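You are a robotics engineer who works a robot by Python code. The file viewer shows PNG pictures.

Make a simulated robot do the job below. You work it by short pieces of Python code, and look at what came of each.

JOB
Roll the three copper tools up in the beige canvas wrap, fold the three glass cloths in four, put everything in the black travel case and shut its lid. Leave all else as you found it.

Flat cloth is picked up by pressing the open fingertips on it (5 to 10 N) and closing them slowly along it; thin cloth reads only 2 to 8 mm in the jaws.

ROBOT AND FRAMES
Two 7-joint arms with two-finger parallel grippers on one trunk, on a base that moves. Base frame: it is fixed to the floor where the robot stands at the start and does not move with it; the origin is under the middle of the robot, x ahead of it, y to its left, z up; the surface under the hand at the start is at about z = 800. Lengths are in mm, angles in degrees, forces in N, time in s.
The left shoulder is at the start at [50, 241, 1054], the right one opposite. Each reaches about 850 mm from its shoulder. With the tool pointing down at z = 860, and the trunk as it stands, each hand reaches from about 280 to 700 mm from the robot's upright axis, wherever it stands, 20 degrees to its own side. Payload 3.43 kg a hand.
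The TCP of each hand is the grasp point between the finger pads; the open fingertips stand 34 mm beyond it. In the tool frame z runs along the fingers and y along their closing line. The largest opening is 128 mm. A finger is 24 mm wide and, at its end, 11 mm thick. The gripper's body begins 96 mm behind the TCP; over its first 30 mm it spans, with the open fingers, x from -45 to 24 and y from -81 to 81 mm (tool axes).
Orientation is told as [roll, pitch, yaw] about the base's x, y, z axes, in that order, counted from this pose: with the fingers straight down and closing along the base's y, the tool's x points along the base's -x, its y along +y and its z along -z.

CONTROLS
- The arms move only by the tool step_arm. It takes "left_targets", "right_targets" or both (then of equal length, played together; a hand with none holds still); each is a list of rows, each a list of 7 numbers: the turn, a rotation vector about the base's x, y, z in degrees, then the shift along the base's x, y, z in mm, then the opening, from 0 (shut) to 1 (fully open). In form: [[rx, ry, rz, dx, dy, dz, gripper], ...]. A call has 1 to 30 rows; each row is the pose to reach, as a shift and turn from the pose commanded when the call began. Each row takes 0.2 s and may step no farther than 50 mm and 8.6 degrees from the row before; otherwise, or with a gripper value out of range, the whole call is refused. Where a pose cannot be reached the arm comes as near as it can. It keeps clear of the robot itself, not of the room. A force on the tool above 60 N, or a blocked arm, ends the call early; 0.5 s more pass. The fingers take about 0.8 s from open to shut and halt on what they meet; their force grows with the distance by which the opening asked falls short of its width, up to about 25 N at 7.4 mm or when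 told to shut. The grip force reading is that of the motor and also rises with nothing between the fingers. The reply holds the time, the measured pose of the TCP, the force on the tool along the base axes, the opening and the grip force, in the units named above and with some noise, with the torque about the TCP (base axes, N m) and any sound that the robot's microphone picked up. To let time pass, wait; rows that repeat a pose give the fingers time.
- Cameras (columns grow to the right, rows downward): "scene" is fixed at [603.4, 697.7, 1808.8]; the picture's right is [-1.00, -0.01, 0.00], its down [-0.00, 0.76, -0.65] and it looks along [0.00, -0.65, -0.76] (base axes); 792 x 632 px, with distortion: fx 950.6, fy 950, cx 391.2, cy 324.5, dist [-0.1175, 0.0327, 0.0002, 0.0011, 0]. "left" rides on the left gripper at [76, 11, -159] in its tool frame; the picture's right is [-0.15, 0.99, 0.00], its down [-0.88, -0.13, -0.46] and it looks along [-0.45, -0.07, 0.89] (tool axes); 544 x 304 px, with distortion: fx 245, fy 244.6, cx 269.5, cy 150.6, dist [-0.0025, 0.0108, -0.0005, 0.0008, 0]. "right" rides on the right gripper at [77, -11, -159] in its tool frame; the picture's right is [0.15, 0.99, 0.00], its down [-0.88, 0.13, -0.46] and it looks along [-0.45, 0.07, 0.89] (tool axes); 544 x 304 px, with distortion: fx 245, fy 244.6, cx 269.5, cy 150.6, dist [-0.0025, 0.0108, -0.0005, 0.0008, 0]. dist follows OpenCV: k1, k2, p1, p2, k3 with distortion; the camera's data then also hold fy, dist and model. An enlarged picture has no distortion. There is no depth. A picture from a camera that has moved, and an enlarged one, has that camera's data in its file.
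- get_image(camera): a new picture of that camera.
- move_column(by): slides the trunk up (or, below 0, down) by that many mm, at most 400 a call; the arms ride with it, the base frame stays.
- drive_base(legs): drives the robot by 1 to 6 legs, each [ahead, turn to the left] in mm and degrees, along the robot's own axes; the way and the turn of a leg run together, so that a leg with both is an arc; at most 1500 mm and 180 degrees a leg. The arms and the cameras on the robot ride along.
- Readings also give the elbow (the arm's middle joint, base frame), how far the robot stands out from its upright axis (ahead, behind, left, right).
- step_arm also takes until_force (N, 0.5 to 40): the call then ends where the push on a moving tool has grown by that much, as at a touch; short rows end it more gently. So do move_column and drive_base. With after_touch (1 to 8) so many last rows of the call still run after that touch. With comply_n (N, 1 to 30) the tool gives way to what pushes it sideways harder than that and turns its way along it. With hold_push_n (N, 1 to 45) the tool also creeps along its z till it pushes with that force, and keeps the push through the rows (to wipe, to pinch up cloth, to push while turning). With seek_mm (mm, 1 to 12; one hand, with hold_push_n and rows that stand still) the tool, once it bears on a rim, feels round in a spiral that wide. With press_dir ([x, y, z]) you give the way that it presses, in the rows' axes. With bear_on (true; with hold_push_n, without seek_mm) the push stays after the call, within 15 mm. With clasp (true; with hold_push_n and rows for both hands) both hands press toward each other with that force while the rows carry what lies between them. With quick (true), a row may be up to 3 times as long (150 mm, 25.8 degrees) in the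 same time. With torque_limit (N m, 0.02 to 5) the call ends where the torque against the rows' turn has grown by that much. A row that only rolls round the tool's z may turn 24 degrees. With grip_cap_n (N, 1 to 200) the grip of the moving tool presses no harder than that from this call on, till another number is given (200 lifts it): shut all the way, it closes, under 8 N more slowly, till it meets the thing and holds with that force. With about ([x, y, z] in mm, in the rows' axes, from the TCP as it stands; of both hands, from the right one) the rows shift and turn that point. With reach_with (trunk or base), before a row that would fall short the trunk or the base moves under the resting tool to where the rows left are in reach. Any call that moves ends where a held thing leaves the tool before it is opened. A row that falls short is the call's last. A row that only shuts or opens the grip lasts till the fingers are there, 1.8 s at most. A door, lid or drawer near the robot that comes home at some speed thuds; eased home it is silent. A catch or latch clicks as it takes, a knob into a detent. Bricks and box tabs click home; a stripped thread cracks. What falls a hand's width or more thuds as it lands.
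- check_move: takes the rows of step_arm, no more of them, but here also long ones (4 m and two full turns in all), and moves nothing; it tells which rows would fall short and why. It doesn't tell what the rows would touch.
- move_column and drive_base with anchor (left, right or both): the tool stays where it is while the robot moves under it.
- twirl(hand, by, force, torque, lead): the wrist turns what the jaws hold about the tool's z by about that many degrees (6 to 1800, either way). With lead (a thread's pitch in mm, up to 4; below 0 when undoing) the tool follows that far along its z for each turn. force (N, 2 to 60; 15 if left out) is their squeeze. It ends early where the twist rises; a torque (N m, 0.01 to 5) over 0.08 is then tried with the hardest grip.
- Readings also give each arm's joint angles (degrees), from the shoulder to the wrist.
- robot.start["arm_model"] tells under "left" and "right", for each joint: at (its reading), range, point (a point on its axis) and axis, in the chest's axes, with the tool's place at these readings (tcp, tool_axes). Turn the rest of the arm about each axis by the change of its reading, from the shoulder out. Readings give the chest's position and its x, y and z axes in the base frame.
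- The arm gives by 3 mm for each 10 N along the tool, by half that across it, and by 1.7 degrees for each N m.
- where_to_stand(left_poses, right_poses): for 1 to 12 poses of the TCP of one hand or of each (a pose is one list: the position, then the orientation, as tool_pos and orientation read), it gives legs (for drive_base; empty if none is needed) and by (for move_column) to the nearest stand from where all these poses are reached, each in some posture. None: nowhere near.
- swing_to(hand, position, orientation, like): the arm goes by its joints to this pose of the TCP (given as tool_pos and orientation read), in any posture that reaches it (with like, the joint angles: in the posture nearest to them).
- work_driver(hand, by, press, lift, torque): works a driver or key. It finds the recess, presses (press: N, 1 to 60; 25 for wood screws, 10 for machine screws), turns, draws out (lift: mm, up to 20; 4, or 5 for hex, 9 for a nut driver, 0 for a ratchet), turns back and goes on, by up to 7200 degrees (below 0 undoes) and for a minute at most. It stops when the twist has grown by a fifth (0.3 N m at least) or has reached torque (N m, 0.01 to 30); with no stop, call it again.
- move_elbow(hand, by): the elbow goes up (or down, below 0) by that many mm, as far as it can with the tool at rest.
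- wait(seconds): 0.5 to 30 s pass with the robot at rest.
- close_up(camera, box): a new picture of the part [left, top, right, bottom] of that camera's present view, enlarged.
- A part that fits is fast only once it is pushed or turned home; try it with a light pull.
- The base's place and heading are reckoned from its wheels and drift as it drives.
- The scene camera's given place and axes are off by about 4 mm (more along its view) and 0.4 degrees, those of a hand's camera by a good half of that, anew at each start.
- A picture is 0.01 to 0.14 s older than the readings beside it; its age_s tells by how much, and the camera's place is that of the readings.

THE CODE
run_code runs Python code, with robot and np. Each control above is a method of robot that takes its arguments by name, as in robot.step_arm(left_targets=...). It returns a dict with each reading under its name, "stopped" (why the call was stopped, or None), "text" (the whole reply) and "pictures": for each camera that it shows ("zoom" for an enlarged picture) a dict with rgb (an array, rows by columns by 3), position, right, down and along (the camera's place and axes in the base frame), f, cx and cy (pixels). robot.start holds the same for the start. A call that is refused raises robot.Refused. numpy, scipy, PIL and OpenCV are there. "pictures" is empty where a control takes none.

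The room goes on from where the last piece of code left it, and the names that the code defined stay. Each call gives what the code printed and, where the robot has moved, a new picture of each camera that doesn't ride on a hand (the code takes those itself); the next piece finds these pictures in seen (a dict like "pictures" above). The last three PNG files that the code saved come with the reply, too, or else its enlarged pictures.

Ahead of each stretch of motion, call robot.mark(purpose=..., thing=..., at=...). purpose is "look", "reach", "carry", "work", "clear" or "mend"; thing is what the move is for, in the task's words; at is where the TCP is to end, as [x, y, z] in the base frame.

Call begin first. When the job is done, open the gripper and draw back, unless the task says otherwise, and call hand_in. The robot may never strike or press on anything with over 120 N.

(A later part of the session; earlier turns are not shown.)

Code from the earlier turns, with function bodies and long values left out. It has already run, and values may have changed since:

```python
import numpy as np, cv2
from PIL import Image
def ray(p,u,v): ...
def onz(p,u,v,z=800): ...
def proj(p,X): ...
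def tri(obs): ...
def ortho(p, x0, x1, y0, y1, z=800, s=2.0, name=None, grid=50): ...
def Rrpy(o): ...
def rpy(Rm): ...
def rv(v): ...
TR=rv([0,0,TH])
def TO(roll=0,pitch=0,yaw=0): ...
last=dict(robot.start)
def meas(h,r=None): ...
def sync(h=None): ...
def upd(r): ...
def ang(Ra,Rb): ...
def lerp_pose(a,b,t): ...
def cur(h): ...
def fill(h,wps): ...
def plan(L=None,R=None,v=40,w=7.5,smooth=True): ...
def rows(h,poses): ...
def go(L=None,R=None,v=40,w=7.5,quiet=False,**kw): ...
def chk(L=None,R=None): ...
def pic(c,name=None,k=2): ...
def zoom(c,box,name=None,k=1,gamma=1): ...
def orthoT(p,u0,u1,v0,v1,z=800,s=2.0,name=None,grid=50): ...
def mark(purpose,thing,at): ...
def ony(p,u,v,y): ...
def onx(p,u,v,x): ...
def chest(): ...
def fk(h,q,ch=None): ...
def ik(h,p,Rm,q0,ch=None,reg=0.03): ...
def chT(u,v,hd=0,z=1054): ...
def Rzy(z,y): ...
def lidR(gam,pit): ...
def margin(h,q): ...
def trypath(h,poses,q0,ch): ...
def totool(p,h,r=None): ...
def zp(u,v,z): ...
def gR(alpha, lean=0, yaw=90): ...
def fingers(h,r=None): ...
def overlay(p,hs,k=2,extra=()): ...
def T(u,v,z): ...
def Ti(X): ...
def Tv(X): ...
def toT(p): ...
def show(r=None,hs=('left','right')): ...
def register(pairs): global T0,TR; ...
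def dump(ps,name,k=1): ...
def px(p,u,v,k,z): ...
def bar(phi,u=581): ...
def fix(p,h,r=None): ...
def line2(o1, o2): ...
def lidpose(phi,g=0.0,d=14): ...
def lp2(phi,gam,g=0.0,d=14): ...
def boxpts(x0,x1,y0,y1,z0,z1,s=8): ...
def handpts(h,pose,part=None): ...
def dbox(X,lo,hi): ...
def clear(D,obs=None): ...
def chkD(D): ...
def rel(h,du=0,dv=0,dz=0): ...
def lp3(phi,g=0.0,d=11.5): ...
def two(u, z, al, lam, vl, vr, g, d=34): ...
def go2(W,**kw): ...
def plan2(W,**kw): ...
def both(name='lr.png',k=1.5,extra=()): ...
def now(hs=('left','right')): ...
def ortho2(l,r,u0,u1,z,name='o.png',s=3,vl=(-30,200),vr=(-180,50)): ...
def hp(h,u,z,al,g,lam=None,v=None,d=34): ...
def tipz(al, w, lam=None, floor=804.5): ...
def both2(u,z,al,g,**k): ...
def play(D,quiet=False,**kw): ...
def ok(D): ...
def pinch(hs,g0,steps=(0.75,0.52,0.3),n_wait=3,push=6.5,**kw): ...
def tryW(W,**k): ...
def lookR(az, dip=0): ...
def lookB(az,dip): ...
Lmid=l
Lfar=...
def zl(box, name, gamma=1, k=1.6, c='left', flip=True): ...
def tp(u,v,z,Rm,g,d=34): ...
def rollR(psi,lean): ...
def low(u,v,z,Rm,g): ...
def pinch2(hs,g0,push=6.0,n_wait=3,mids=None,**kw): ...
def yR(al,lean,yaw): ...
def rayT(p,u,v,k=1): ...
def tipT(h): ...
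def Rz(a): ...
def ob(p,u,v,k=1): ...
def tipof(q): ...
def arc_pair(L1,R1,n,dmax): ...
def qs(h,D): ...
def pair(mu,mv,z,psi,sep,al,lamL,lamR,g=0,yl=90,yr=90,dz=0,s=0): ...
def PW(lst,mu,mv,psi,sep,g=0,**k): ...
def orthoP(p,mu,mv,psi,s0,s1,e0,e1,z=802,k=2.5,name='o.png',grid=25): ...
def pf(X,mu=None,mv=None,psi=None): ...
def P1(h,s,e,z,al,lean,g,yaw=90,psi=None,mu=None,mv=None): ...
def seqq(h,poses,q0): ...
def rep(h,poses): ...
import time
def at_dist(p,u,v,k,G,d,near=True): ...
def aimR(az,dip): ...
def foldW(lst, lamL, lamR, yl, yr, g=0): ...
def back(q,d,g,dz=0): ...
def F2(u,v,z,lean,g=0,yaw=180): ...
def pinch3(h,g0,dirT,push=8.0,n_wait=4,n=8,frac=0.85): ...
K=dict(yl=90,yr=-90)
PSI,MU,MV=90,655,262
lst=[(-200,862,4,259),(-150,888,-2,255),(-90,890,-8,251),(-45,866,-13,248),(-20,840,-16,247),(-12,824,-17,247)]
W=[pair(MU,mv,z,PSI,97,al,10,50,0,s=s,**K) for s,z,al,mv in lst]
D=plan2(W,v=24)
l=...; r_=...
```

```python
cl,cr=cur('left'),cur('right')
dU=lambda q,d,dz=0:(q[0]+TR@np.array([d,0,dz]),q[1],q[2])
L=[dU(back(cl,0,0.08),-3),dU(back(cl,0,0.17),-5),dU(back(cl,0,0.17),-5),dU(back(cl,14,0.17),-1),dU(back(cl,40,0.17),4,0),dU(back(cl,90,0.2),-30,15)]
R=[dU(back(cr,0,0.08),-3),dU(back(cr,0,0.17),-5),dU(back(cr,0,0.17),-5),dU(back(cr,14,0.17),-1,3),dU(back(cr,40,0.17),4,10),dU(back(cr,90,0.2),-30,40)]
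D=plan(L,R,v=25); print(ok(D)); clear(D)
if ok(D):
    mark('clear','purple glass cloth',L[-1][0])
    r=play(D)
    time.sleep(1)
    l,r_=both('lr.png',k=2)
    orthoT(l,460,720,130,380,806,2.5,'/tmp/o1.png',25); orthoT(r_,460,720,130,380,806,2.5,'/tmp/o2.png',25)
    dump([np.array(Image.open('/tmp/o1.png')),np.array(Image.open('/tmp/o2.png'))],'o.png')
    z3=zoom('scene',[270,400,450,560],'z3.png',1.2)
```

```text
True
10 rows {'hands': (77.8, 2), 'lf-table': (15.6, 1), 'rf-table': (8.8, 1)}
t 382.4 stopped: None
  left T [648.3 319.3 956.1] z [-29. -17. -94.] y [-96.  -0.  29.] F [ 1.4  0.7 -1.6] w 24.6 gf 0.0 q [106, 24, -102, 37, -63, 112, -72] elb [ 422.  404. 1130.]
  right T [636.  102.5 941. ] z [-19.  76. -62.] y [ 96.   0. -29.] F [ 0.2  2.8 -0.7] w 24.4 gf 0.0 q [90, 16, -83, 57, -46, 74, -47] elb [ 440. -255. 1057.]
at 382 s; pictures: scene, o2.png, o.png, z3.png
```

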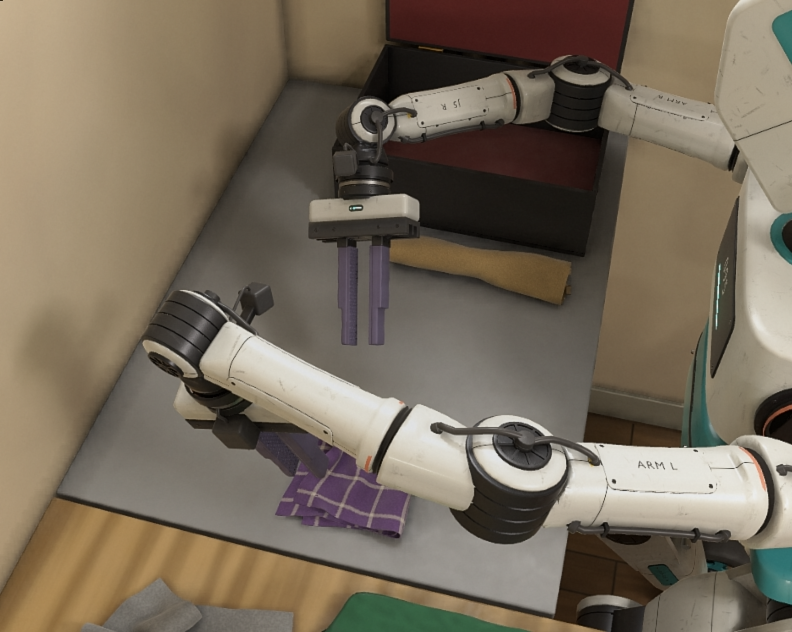

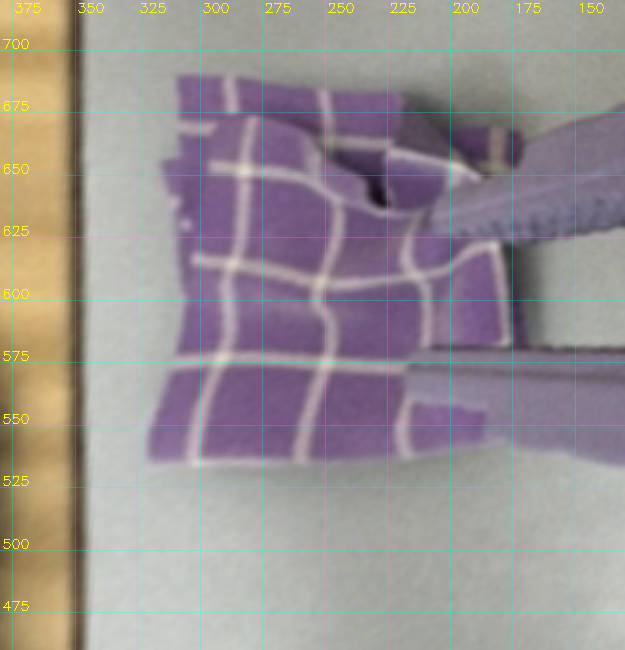

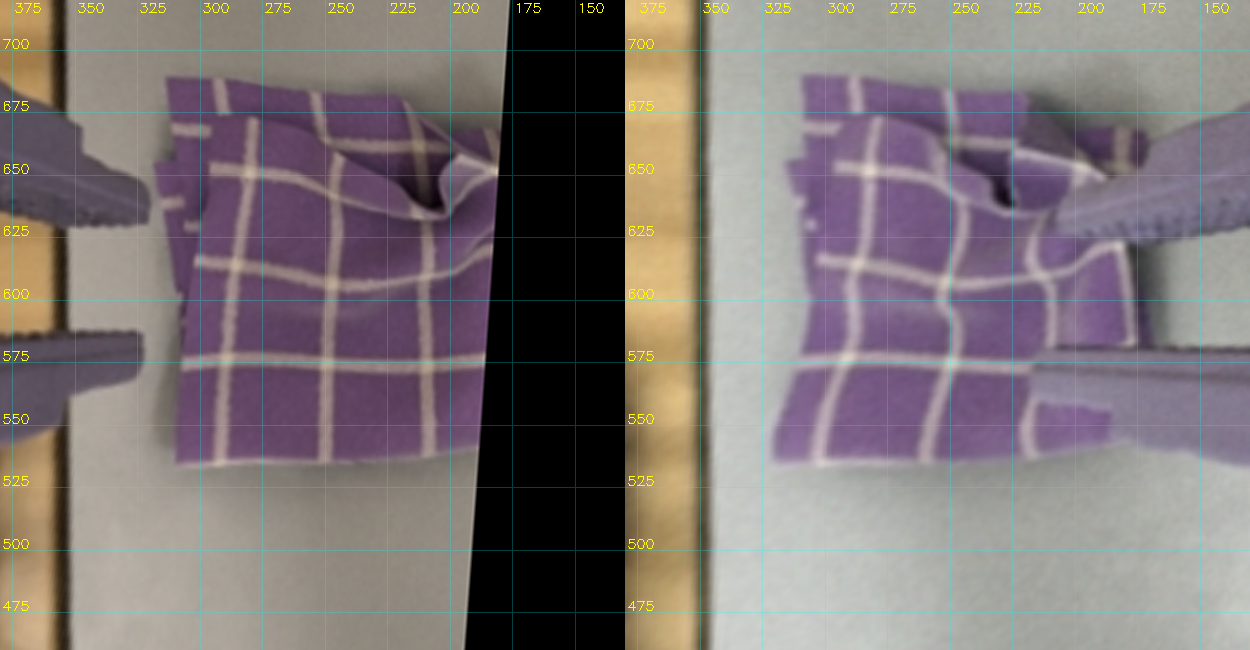

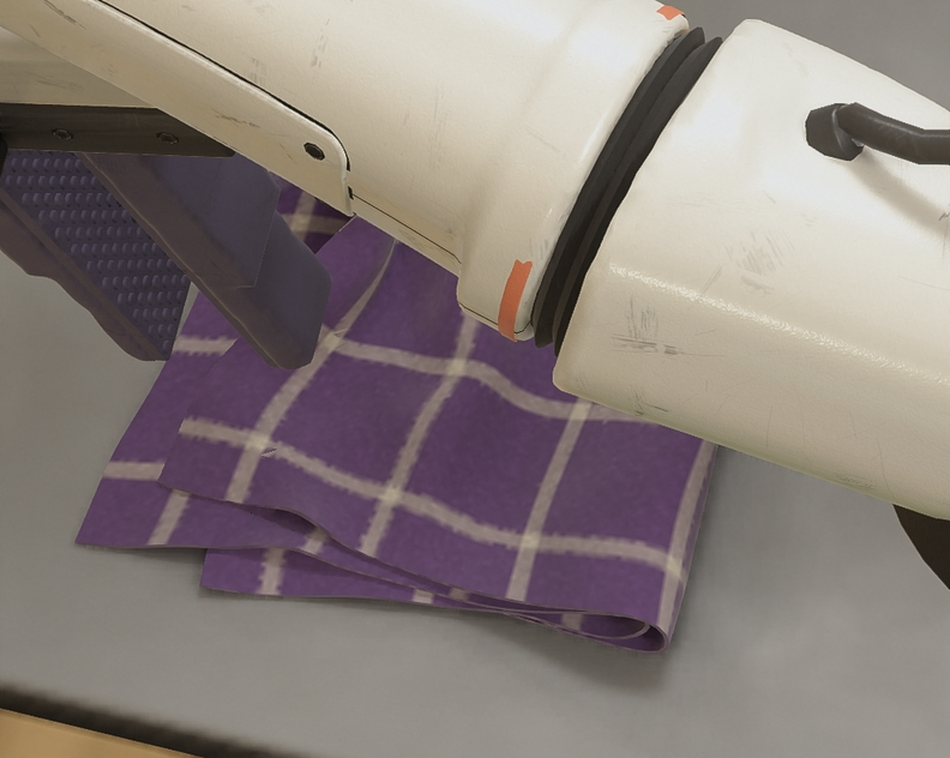

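View /workdir/runs/start0/lr.png

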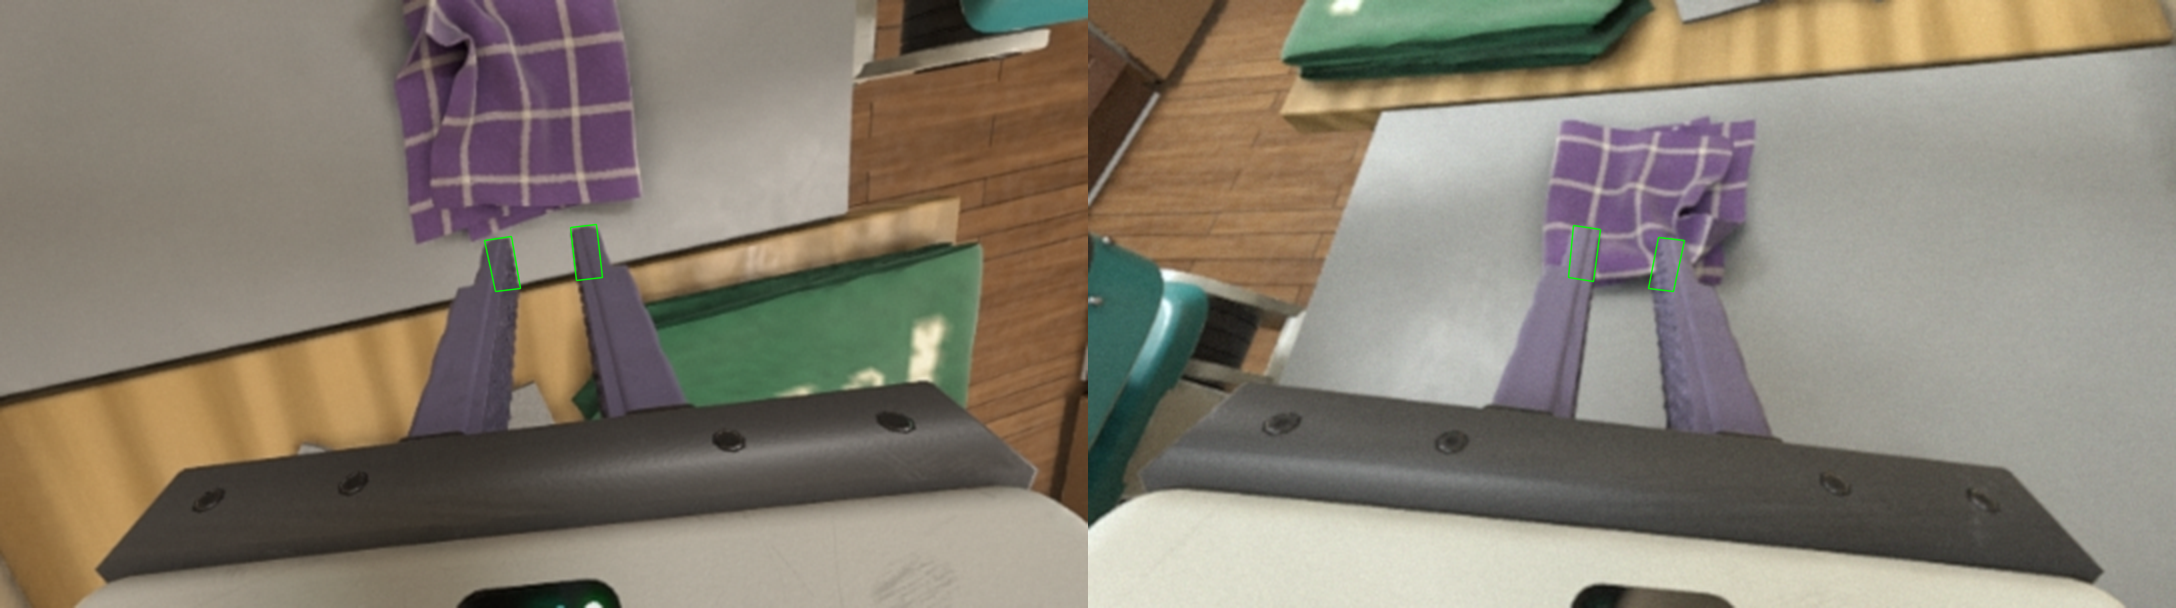

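```python
dump([Lmid,Lfar],'a.png',2)
orthoT(Lfar,-100,1000,500,1800,802,0.8,'b.png',100)
orthoT(Lfar,-1200,900,300,2400,0,0.5,'c.png',200)
```

```text
at 382 s; pictures: b.png, c.png
```

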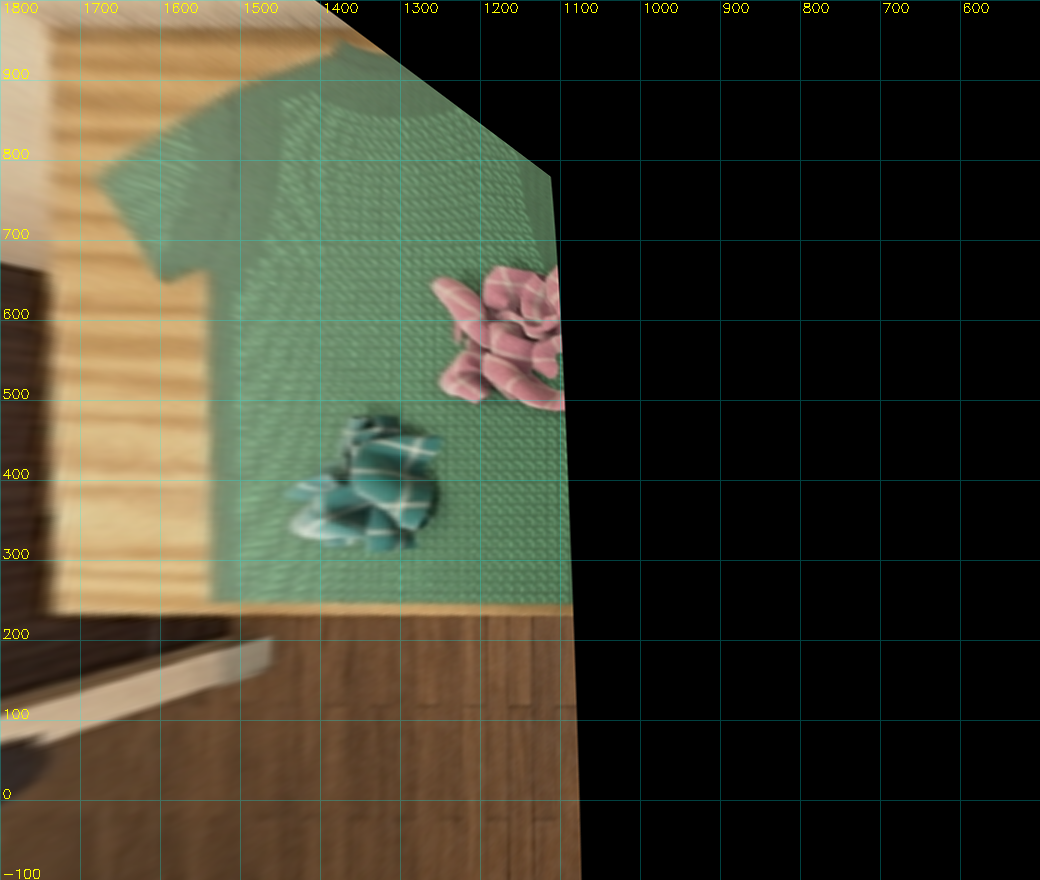

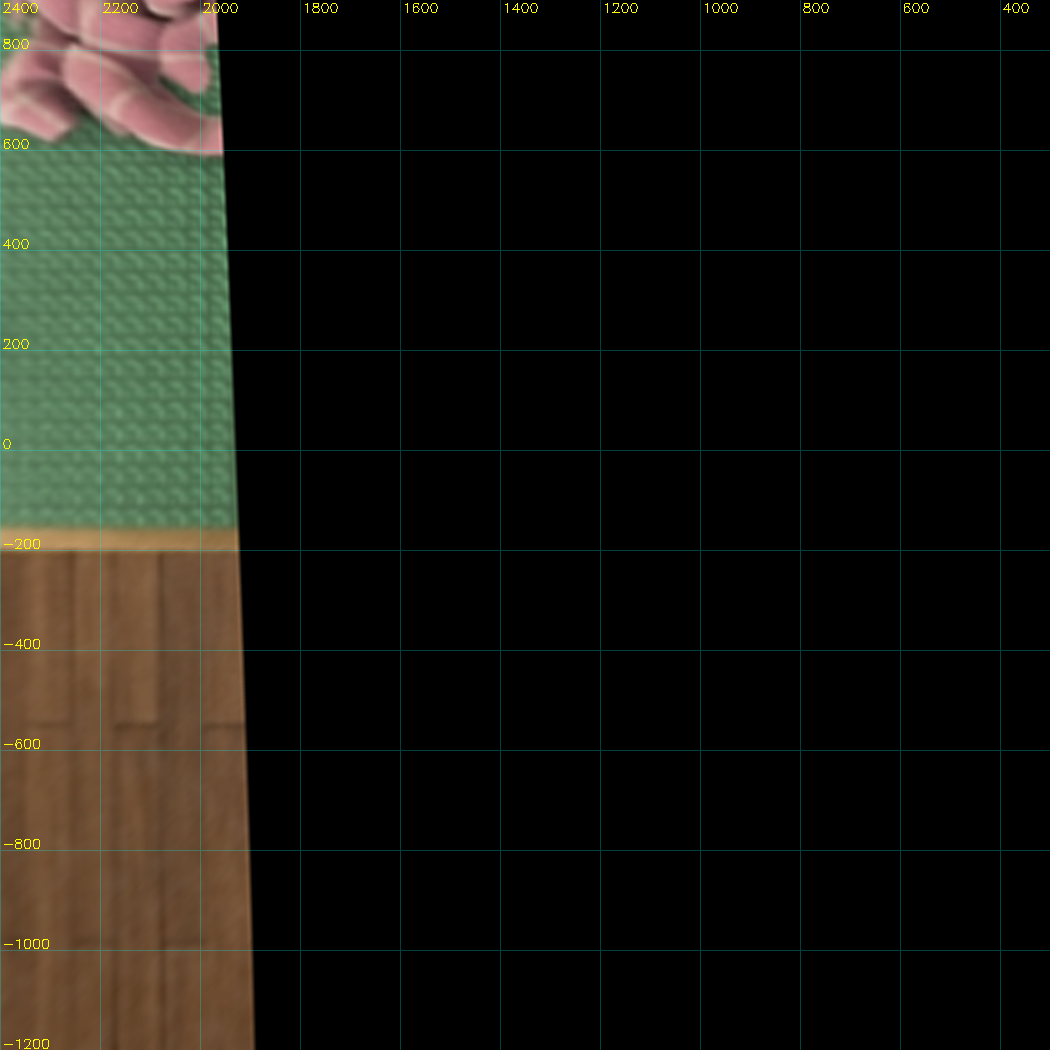

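View /workdir/runs/start0/a.png

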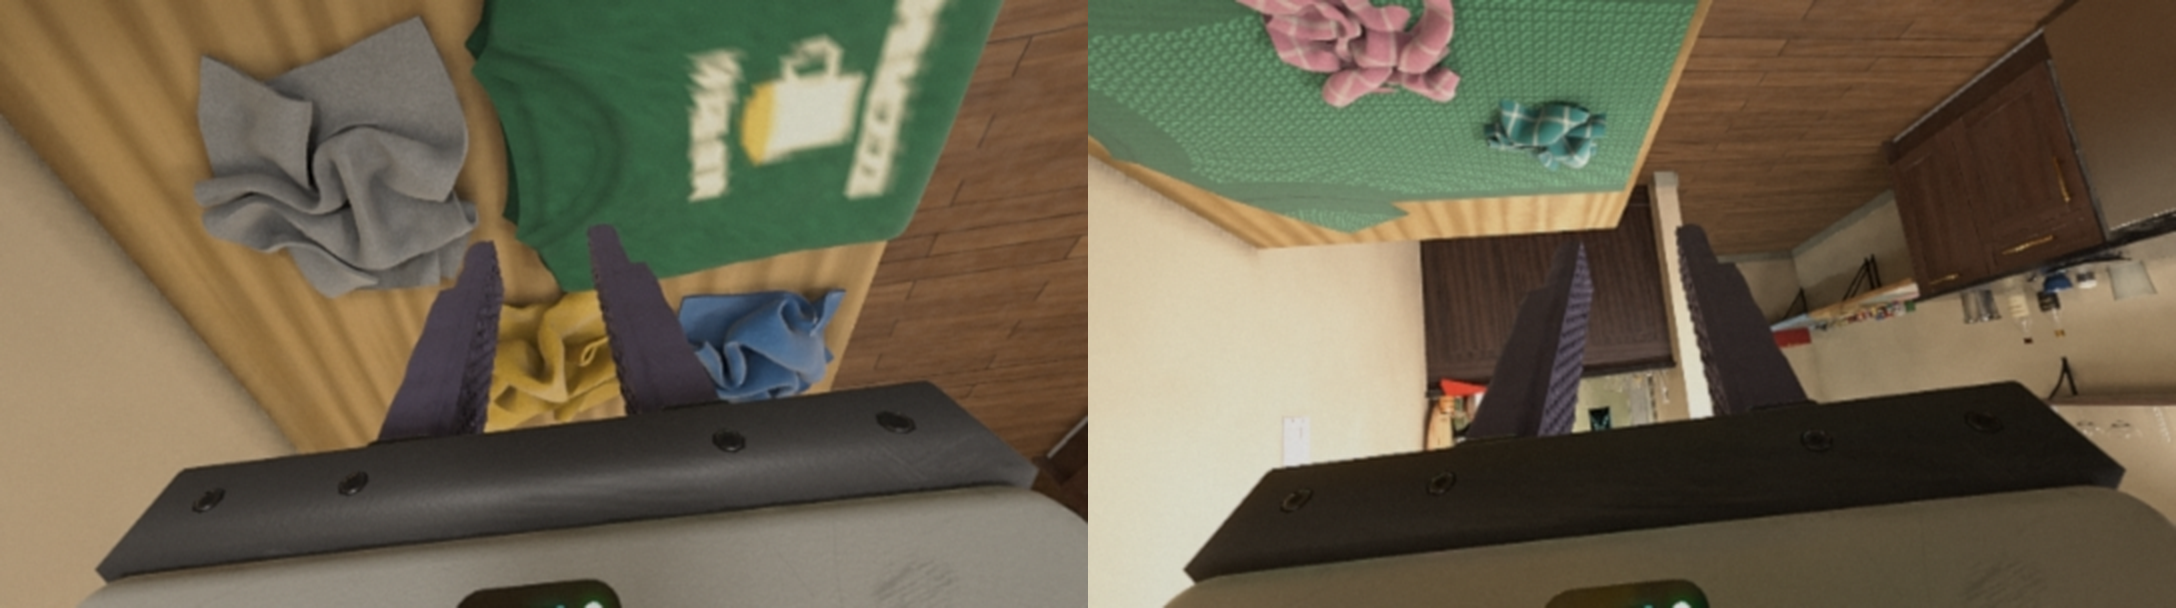

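View /workdir/runs/start0/scene0.png

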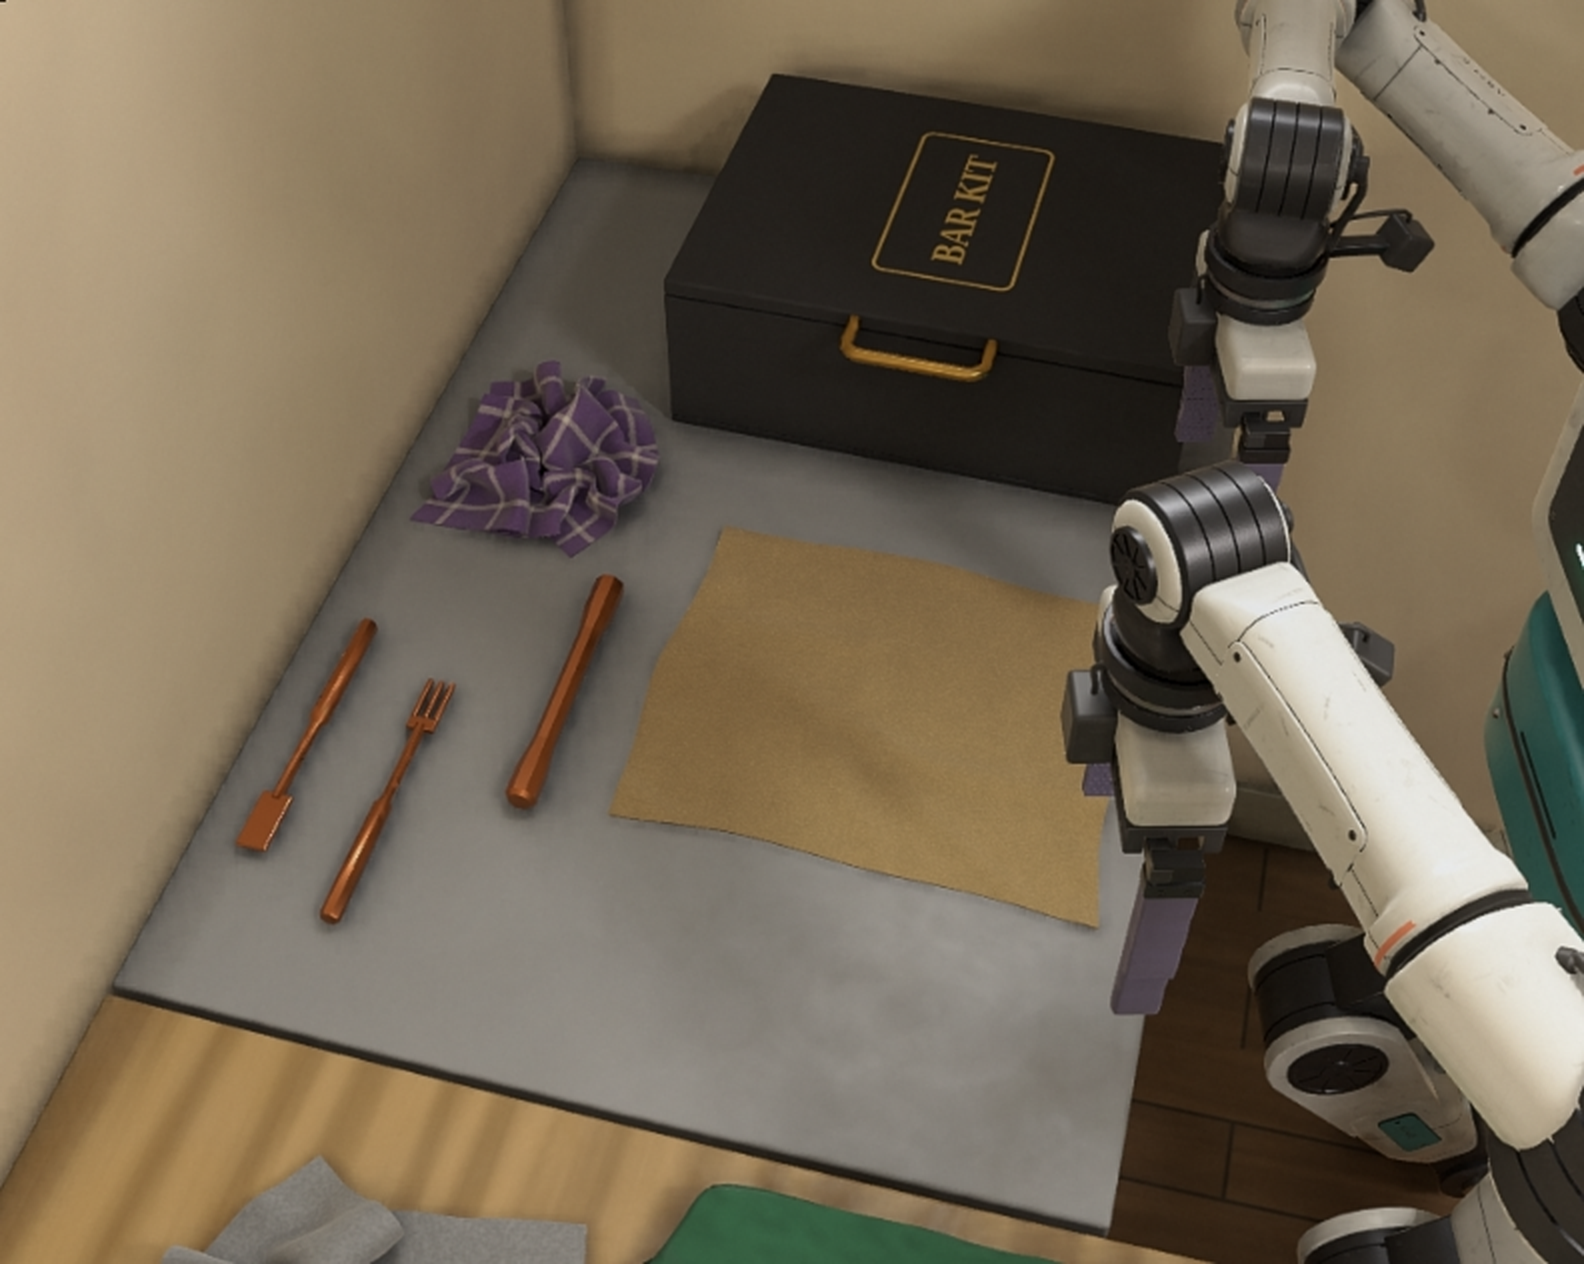

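```python
P0=robot.start['pictures']
dump([P0['left'],P0['right']],'a.png',2)
```

```text
at 382 s; pictures: none, as the robot has not moved
```

```python
l=fix(pic('left'),'left'); r_=fix(pic('right'),'right')
ims=[]
for p in (r_,l,Lfar,Lmid):
    orthoT(p,-1800,900,-700,3000,0,0.2,'/tmp/t.png',200); ims.append(np.array(Image.open('/tmp/t.png')))
Image.fromarray(np.vstack([np.hstack(ims[:2]),np.hstack(ims[2:])])).save('o.png')
print(robot.start.get('stands out'))
```

```text
[470.0, 280.0, 450.0, 520.0]
at 382 s; pictures: t.png, o.png
```

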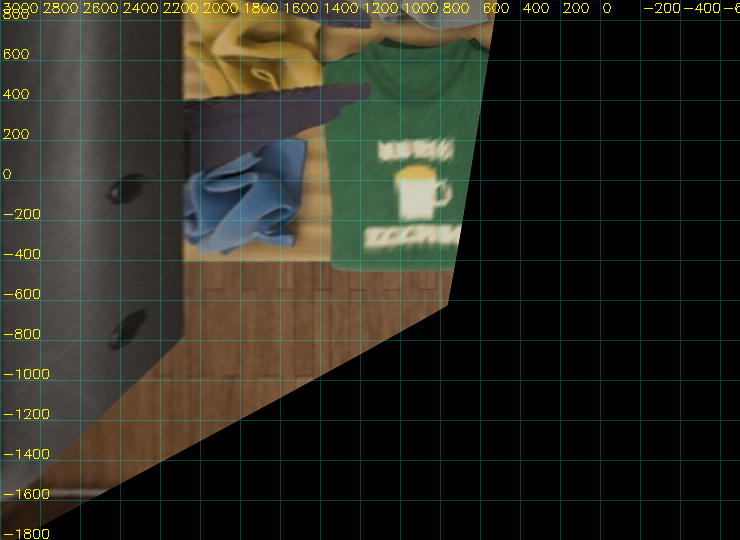

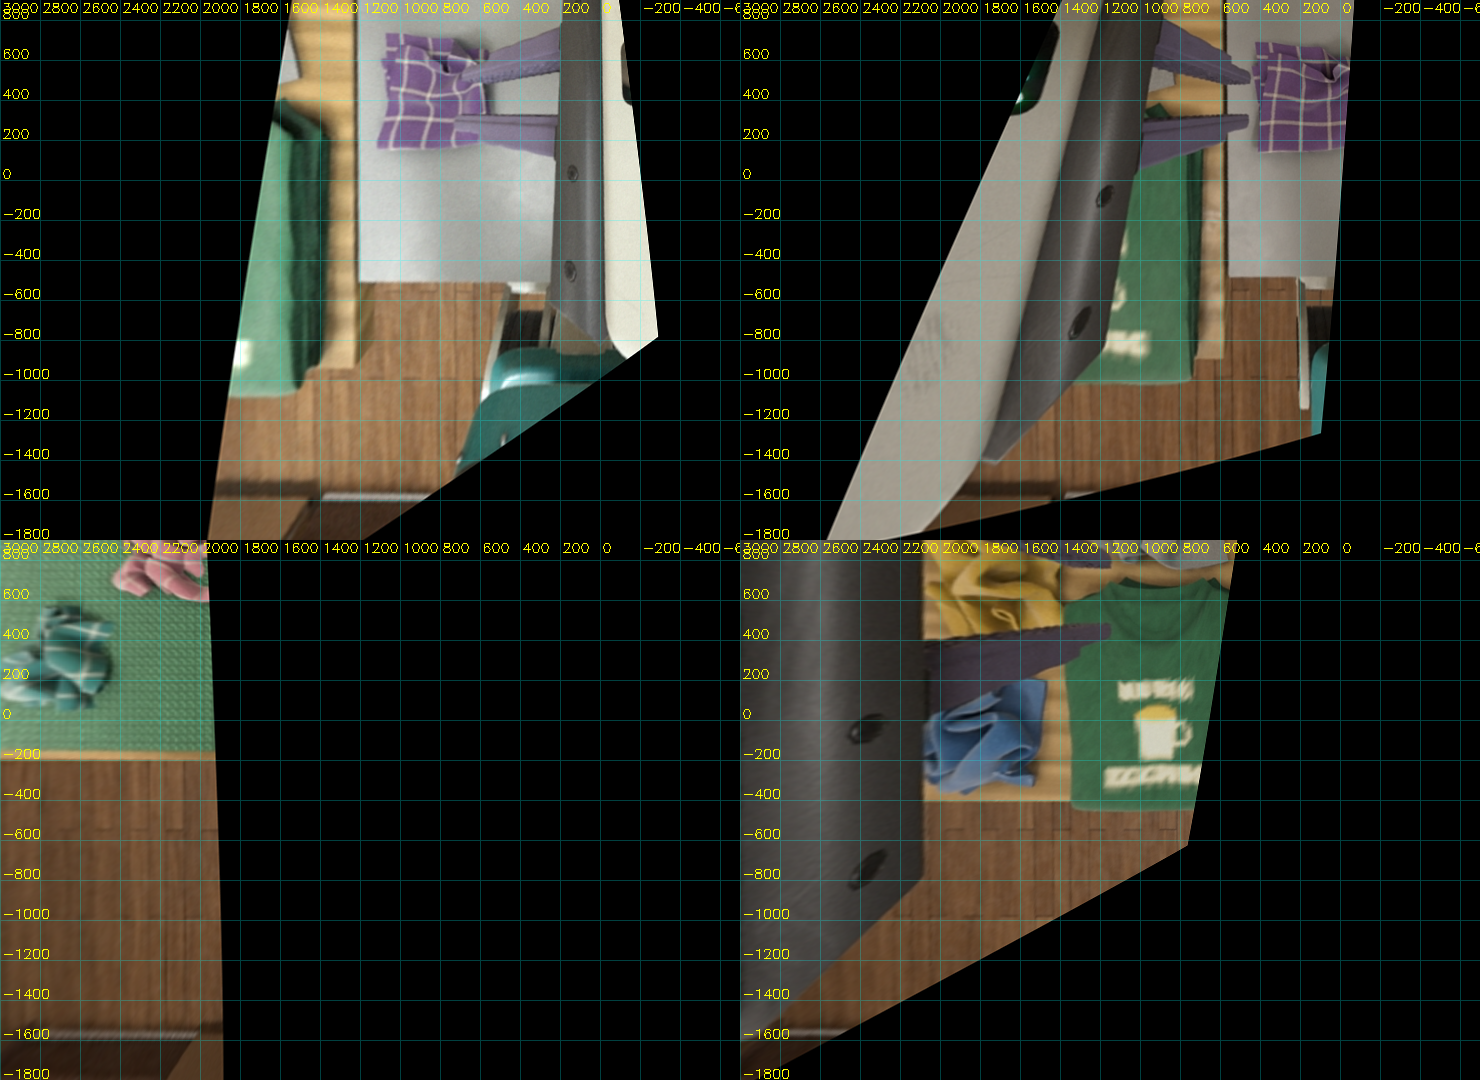

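View /workdir/runs/start0/o.png

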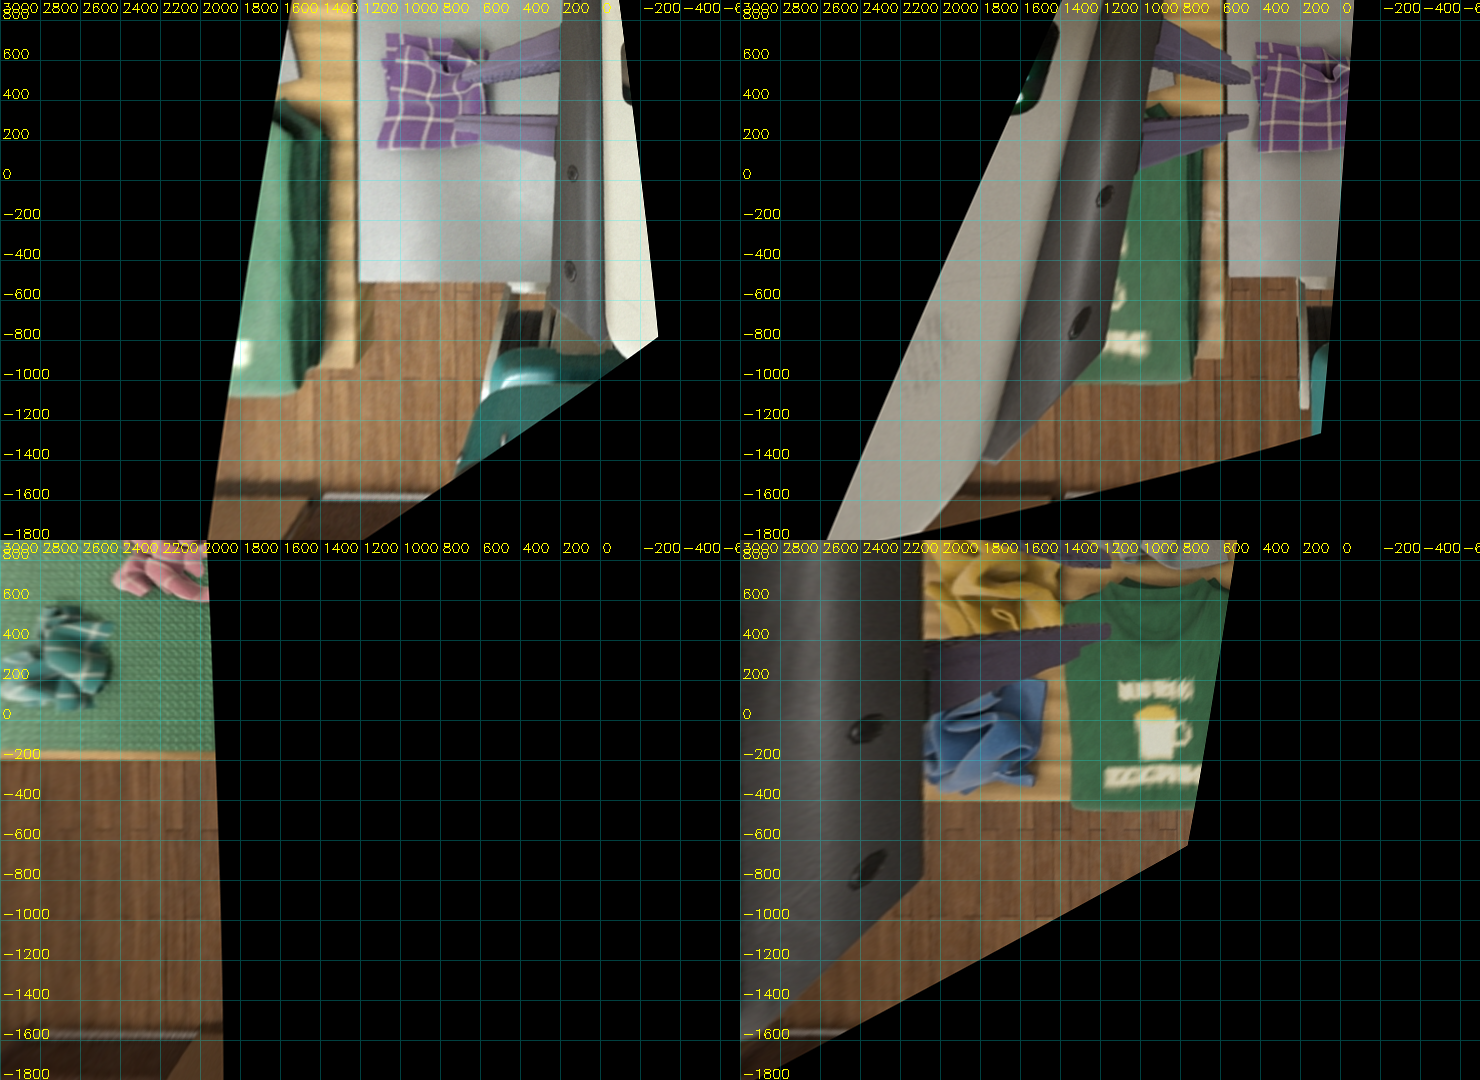

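```python
def baseT():
    x,y,h=last['robot x, y, heading']; p=Ti([x,y,0]); return np.array([p[0],p[1],h-np.degrees(np.arctan2(TR[1,0],TR[0,0]))])
def simlegs(legs,b=None):
    u,v,h=baseT() if b is None else b; out=[]
    for d,a in legs:
        for i in range(50):
            hh=np.radians(h+a/100); u+=d/50*np.cos(hh); v+=d/50*np.sin(hh); h+=a/50
        out.append([round(u),round(v),round(h,1)])
    return out
legs=[[-220,35],[130,55],[480,0],[400,-55]]
print(baseT(),simlegs(legs))
L=[tp(555,166,1010,gR(5,0,0),0.6)]; R=[tp(605,-80,1010,gR(5,0,0),0.6)]
D=plan(L,R); print(ok(D)); clear(D); qs('left',D); qs('right',D)
```

```text
[89.3 57.3 -0.7] [[-118, -5, np.float64(34.3)], [-59, 105, np.float64(89.3)], [-53, 585, np.float64(89.3)], [128, 924, np.float64(34.3)]]
True
15 rows {'hands': (118.1, 14)}
left 0.0 3.6 [ 118.   27.  -88.   87.  -70.  104. -116.] [ 393.  417. 1190.]
right 0.0 8.8 [ 115.   24.  -87.   75.  -75.  105. -127.] [ 399. -297. 1178.]
at 382 s; pictures: scene
```

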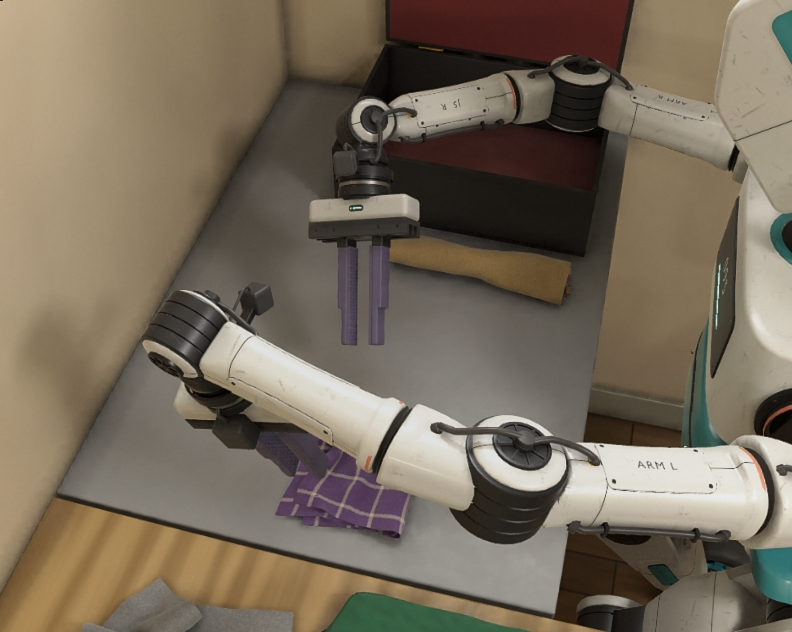

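```python
legs=[[-250,35],[120,55],[580,0],[330,-55]]
print(simlegs(legs))
mark('clear','hands up for the drive to the pink and teal glass cloths',L[-1][0])
r=play(D)
s=pic('scene'); zP=zoom('scene',[260,400,440,560],'z3.png',1.2)
mark('reach','pink and teal glass cloths',T(520,1230,1040))
r=upd(robot.drive_base(legs=legs)); sync(); print(r['stopped'],baseT()); show(r,('left','right'))
l,r_=both('lr.png',k=2)
```

```text
[[-146, -14, np.float64(34.3)], [-92, 88, np.float64(89.3)], [-85, 668, np.float64(89.3)], [65, 948, np.float64(34.3)]]
t 385.9 stopped: None
  left T [ 551.7  167.7 1044.4] z [   9.   -0. -100.] y [  0. 100.  -0.] F [ 1.  -0.4  0. ] w 76.9 gf 0.1 q [120, 27, -90, 88, -68, 102, -117] elb [ 388.  420. 1195.]
  right T [ 602.4  -80.5 1044.3] z [  10.   -0. -100.] y [ -1. 100.  -0.] F [1.3 0.8 0.2] w 76.3 gf 0.1 q [116, 25, -88, 75, -74, 104, -128] elb [ 397. -298. 1181.]
stopped in leg 4: the robot was blocked (the scanner: something stands in the base's way); the commanded pose is now the measured one [ 16.3 889.2  48.6]
t 399.5 stopped: stopped in leg 4: the robot was blocked (the scanner: something stands in the base's way); the commanded pose is now the measured one
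  left T [ 236.9 1309.9 1044.4] z [   6.    6. -100.] y [-76.  65.  -1.] F [ 2.1 -1.1 -0.9] w 76.9 gf 0.1 q [120, 28, -89, 88, -68, 102, -117] elb [ -61. 1352. 1194.]
  right T [ 457.  1184.6 1043.8] z [   6.    7. -100.] y [-76.  65.   0.] F [-1.7  0.8  0.7] w 76.3 gf 0.1 q [116, 24, -88, 75, -74, 105, -128] elb [ 487.  887. 1181.]
   > stops so far: 1
   > stopped in leg 4: the robot was blocked (the scanner: something stands in the base's way); the commanded pose is now the measured one
at 399 s; pictures: scene, z3.png
```

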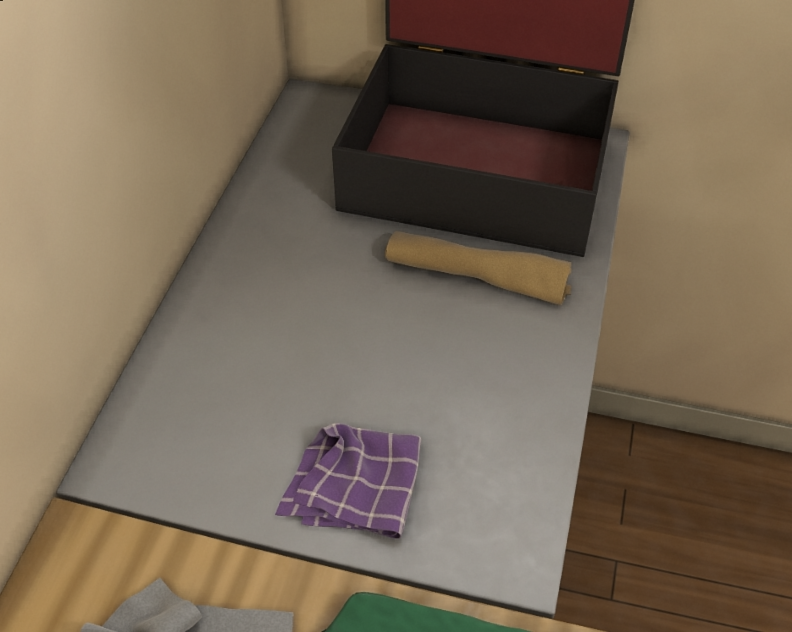

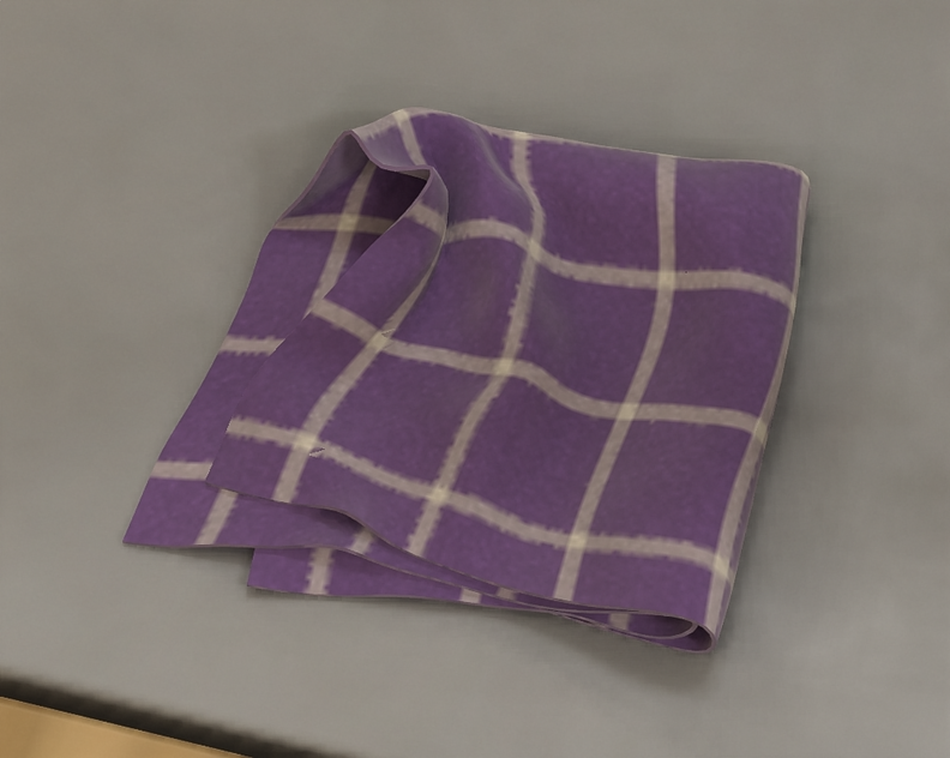

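View /workdir/runs/start0/lr.png

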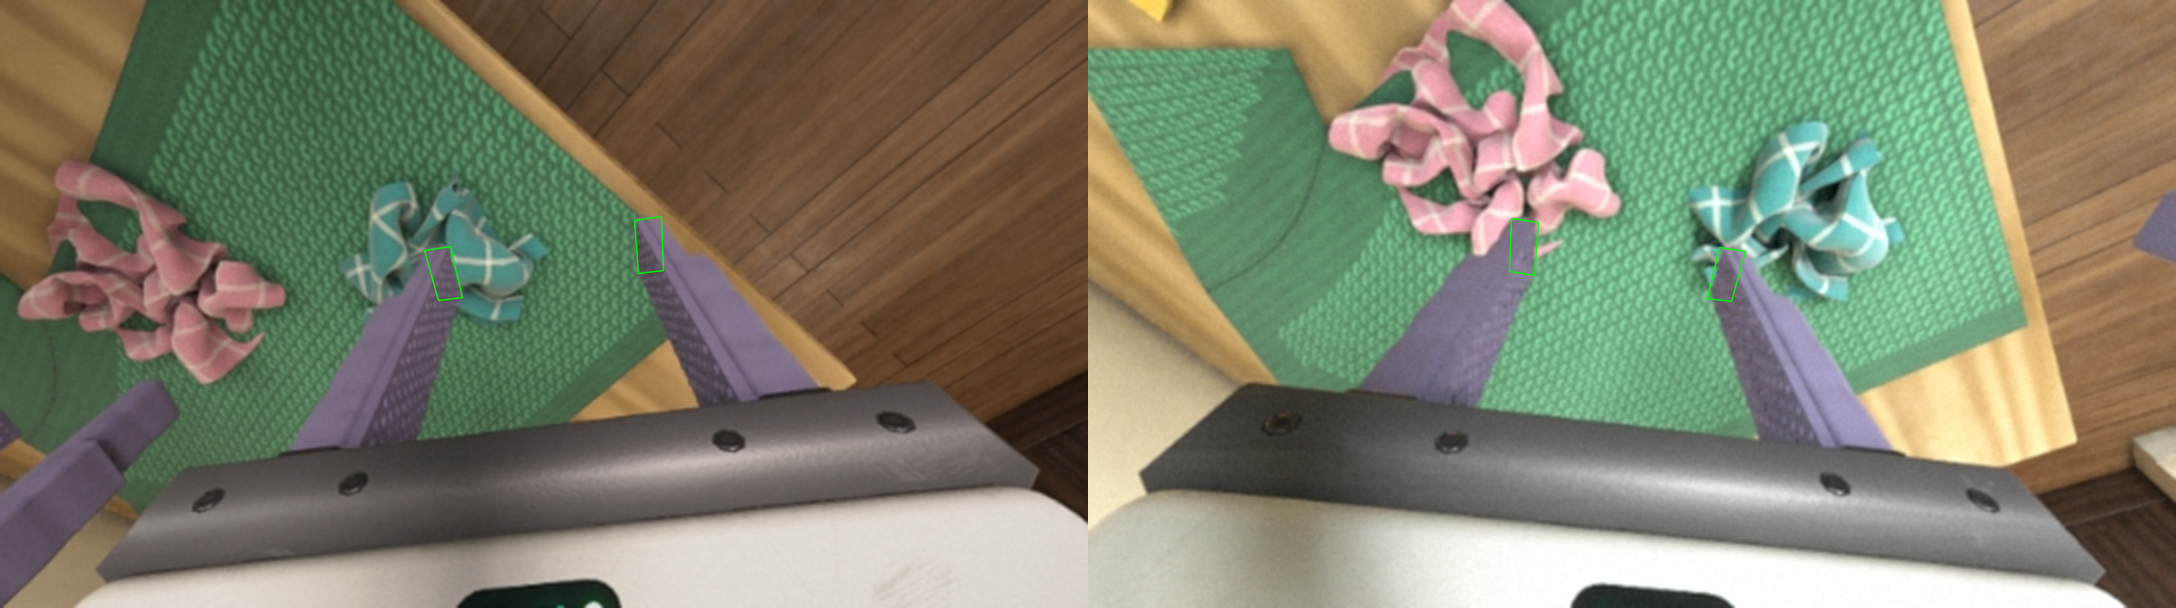

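```python
Lc,Rc=l,r_
zp=fix(zoom('right',[110,0,280,135],'z1.png',2.5),'right')
zt=fix(zoom('right',[285,55,420,155],'z2.png',2.5),'right')
ztl=fix(zoom('left',[160,80,285,170],'z3.png',2.5),'left')
```

```text
at 399 s; pictures: z1.png, z2.png, z3.png
```

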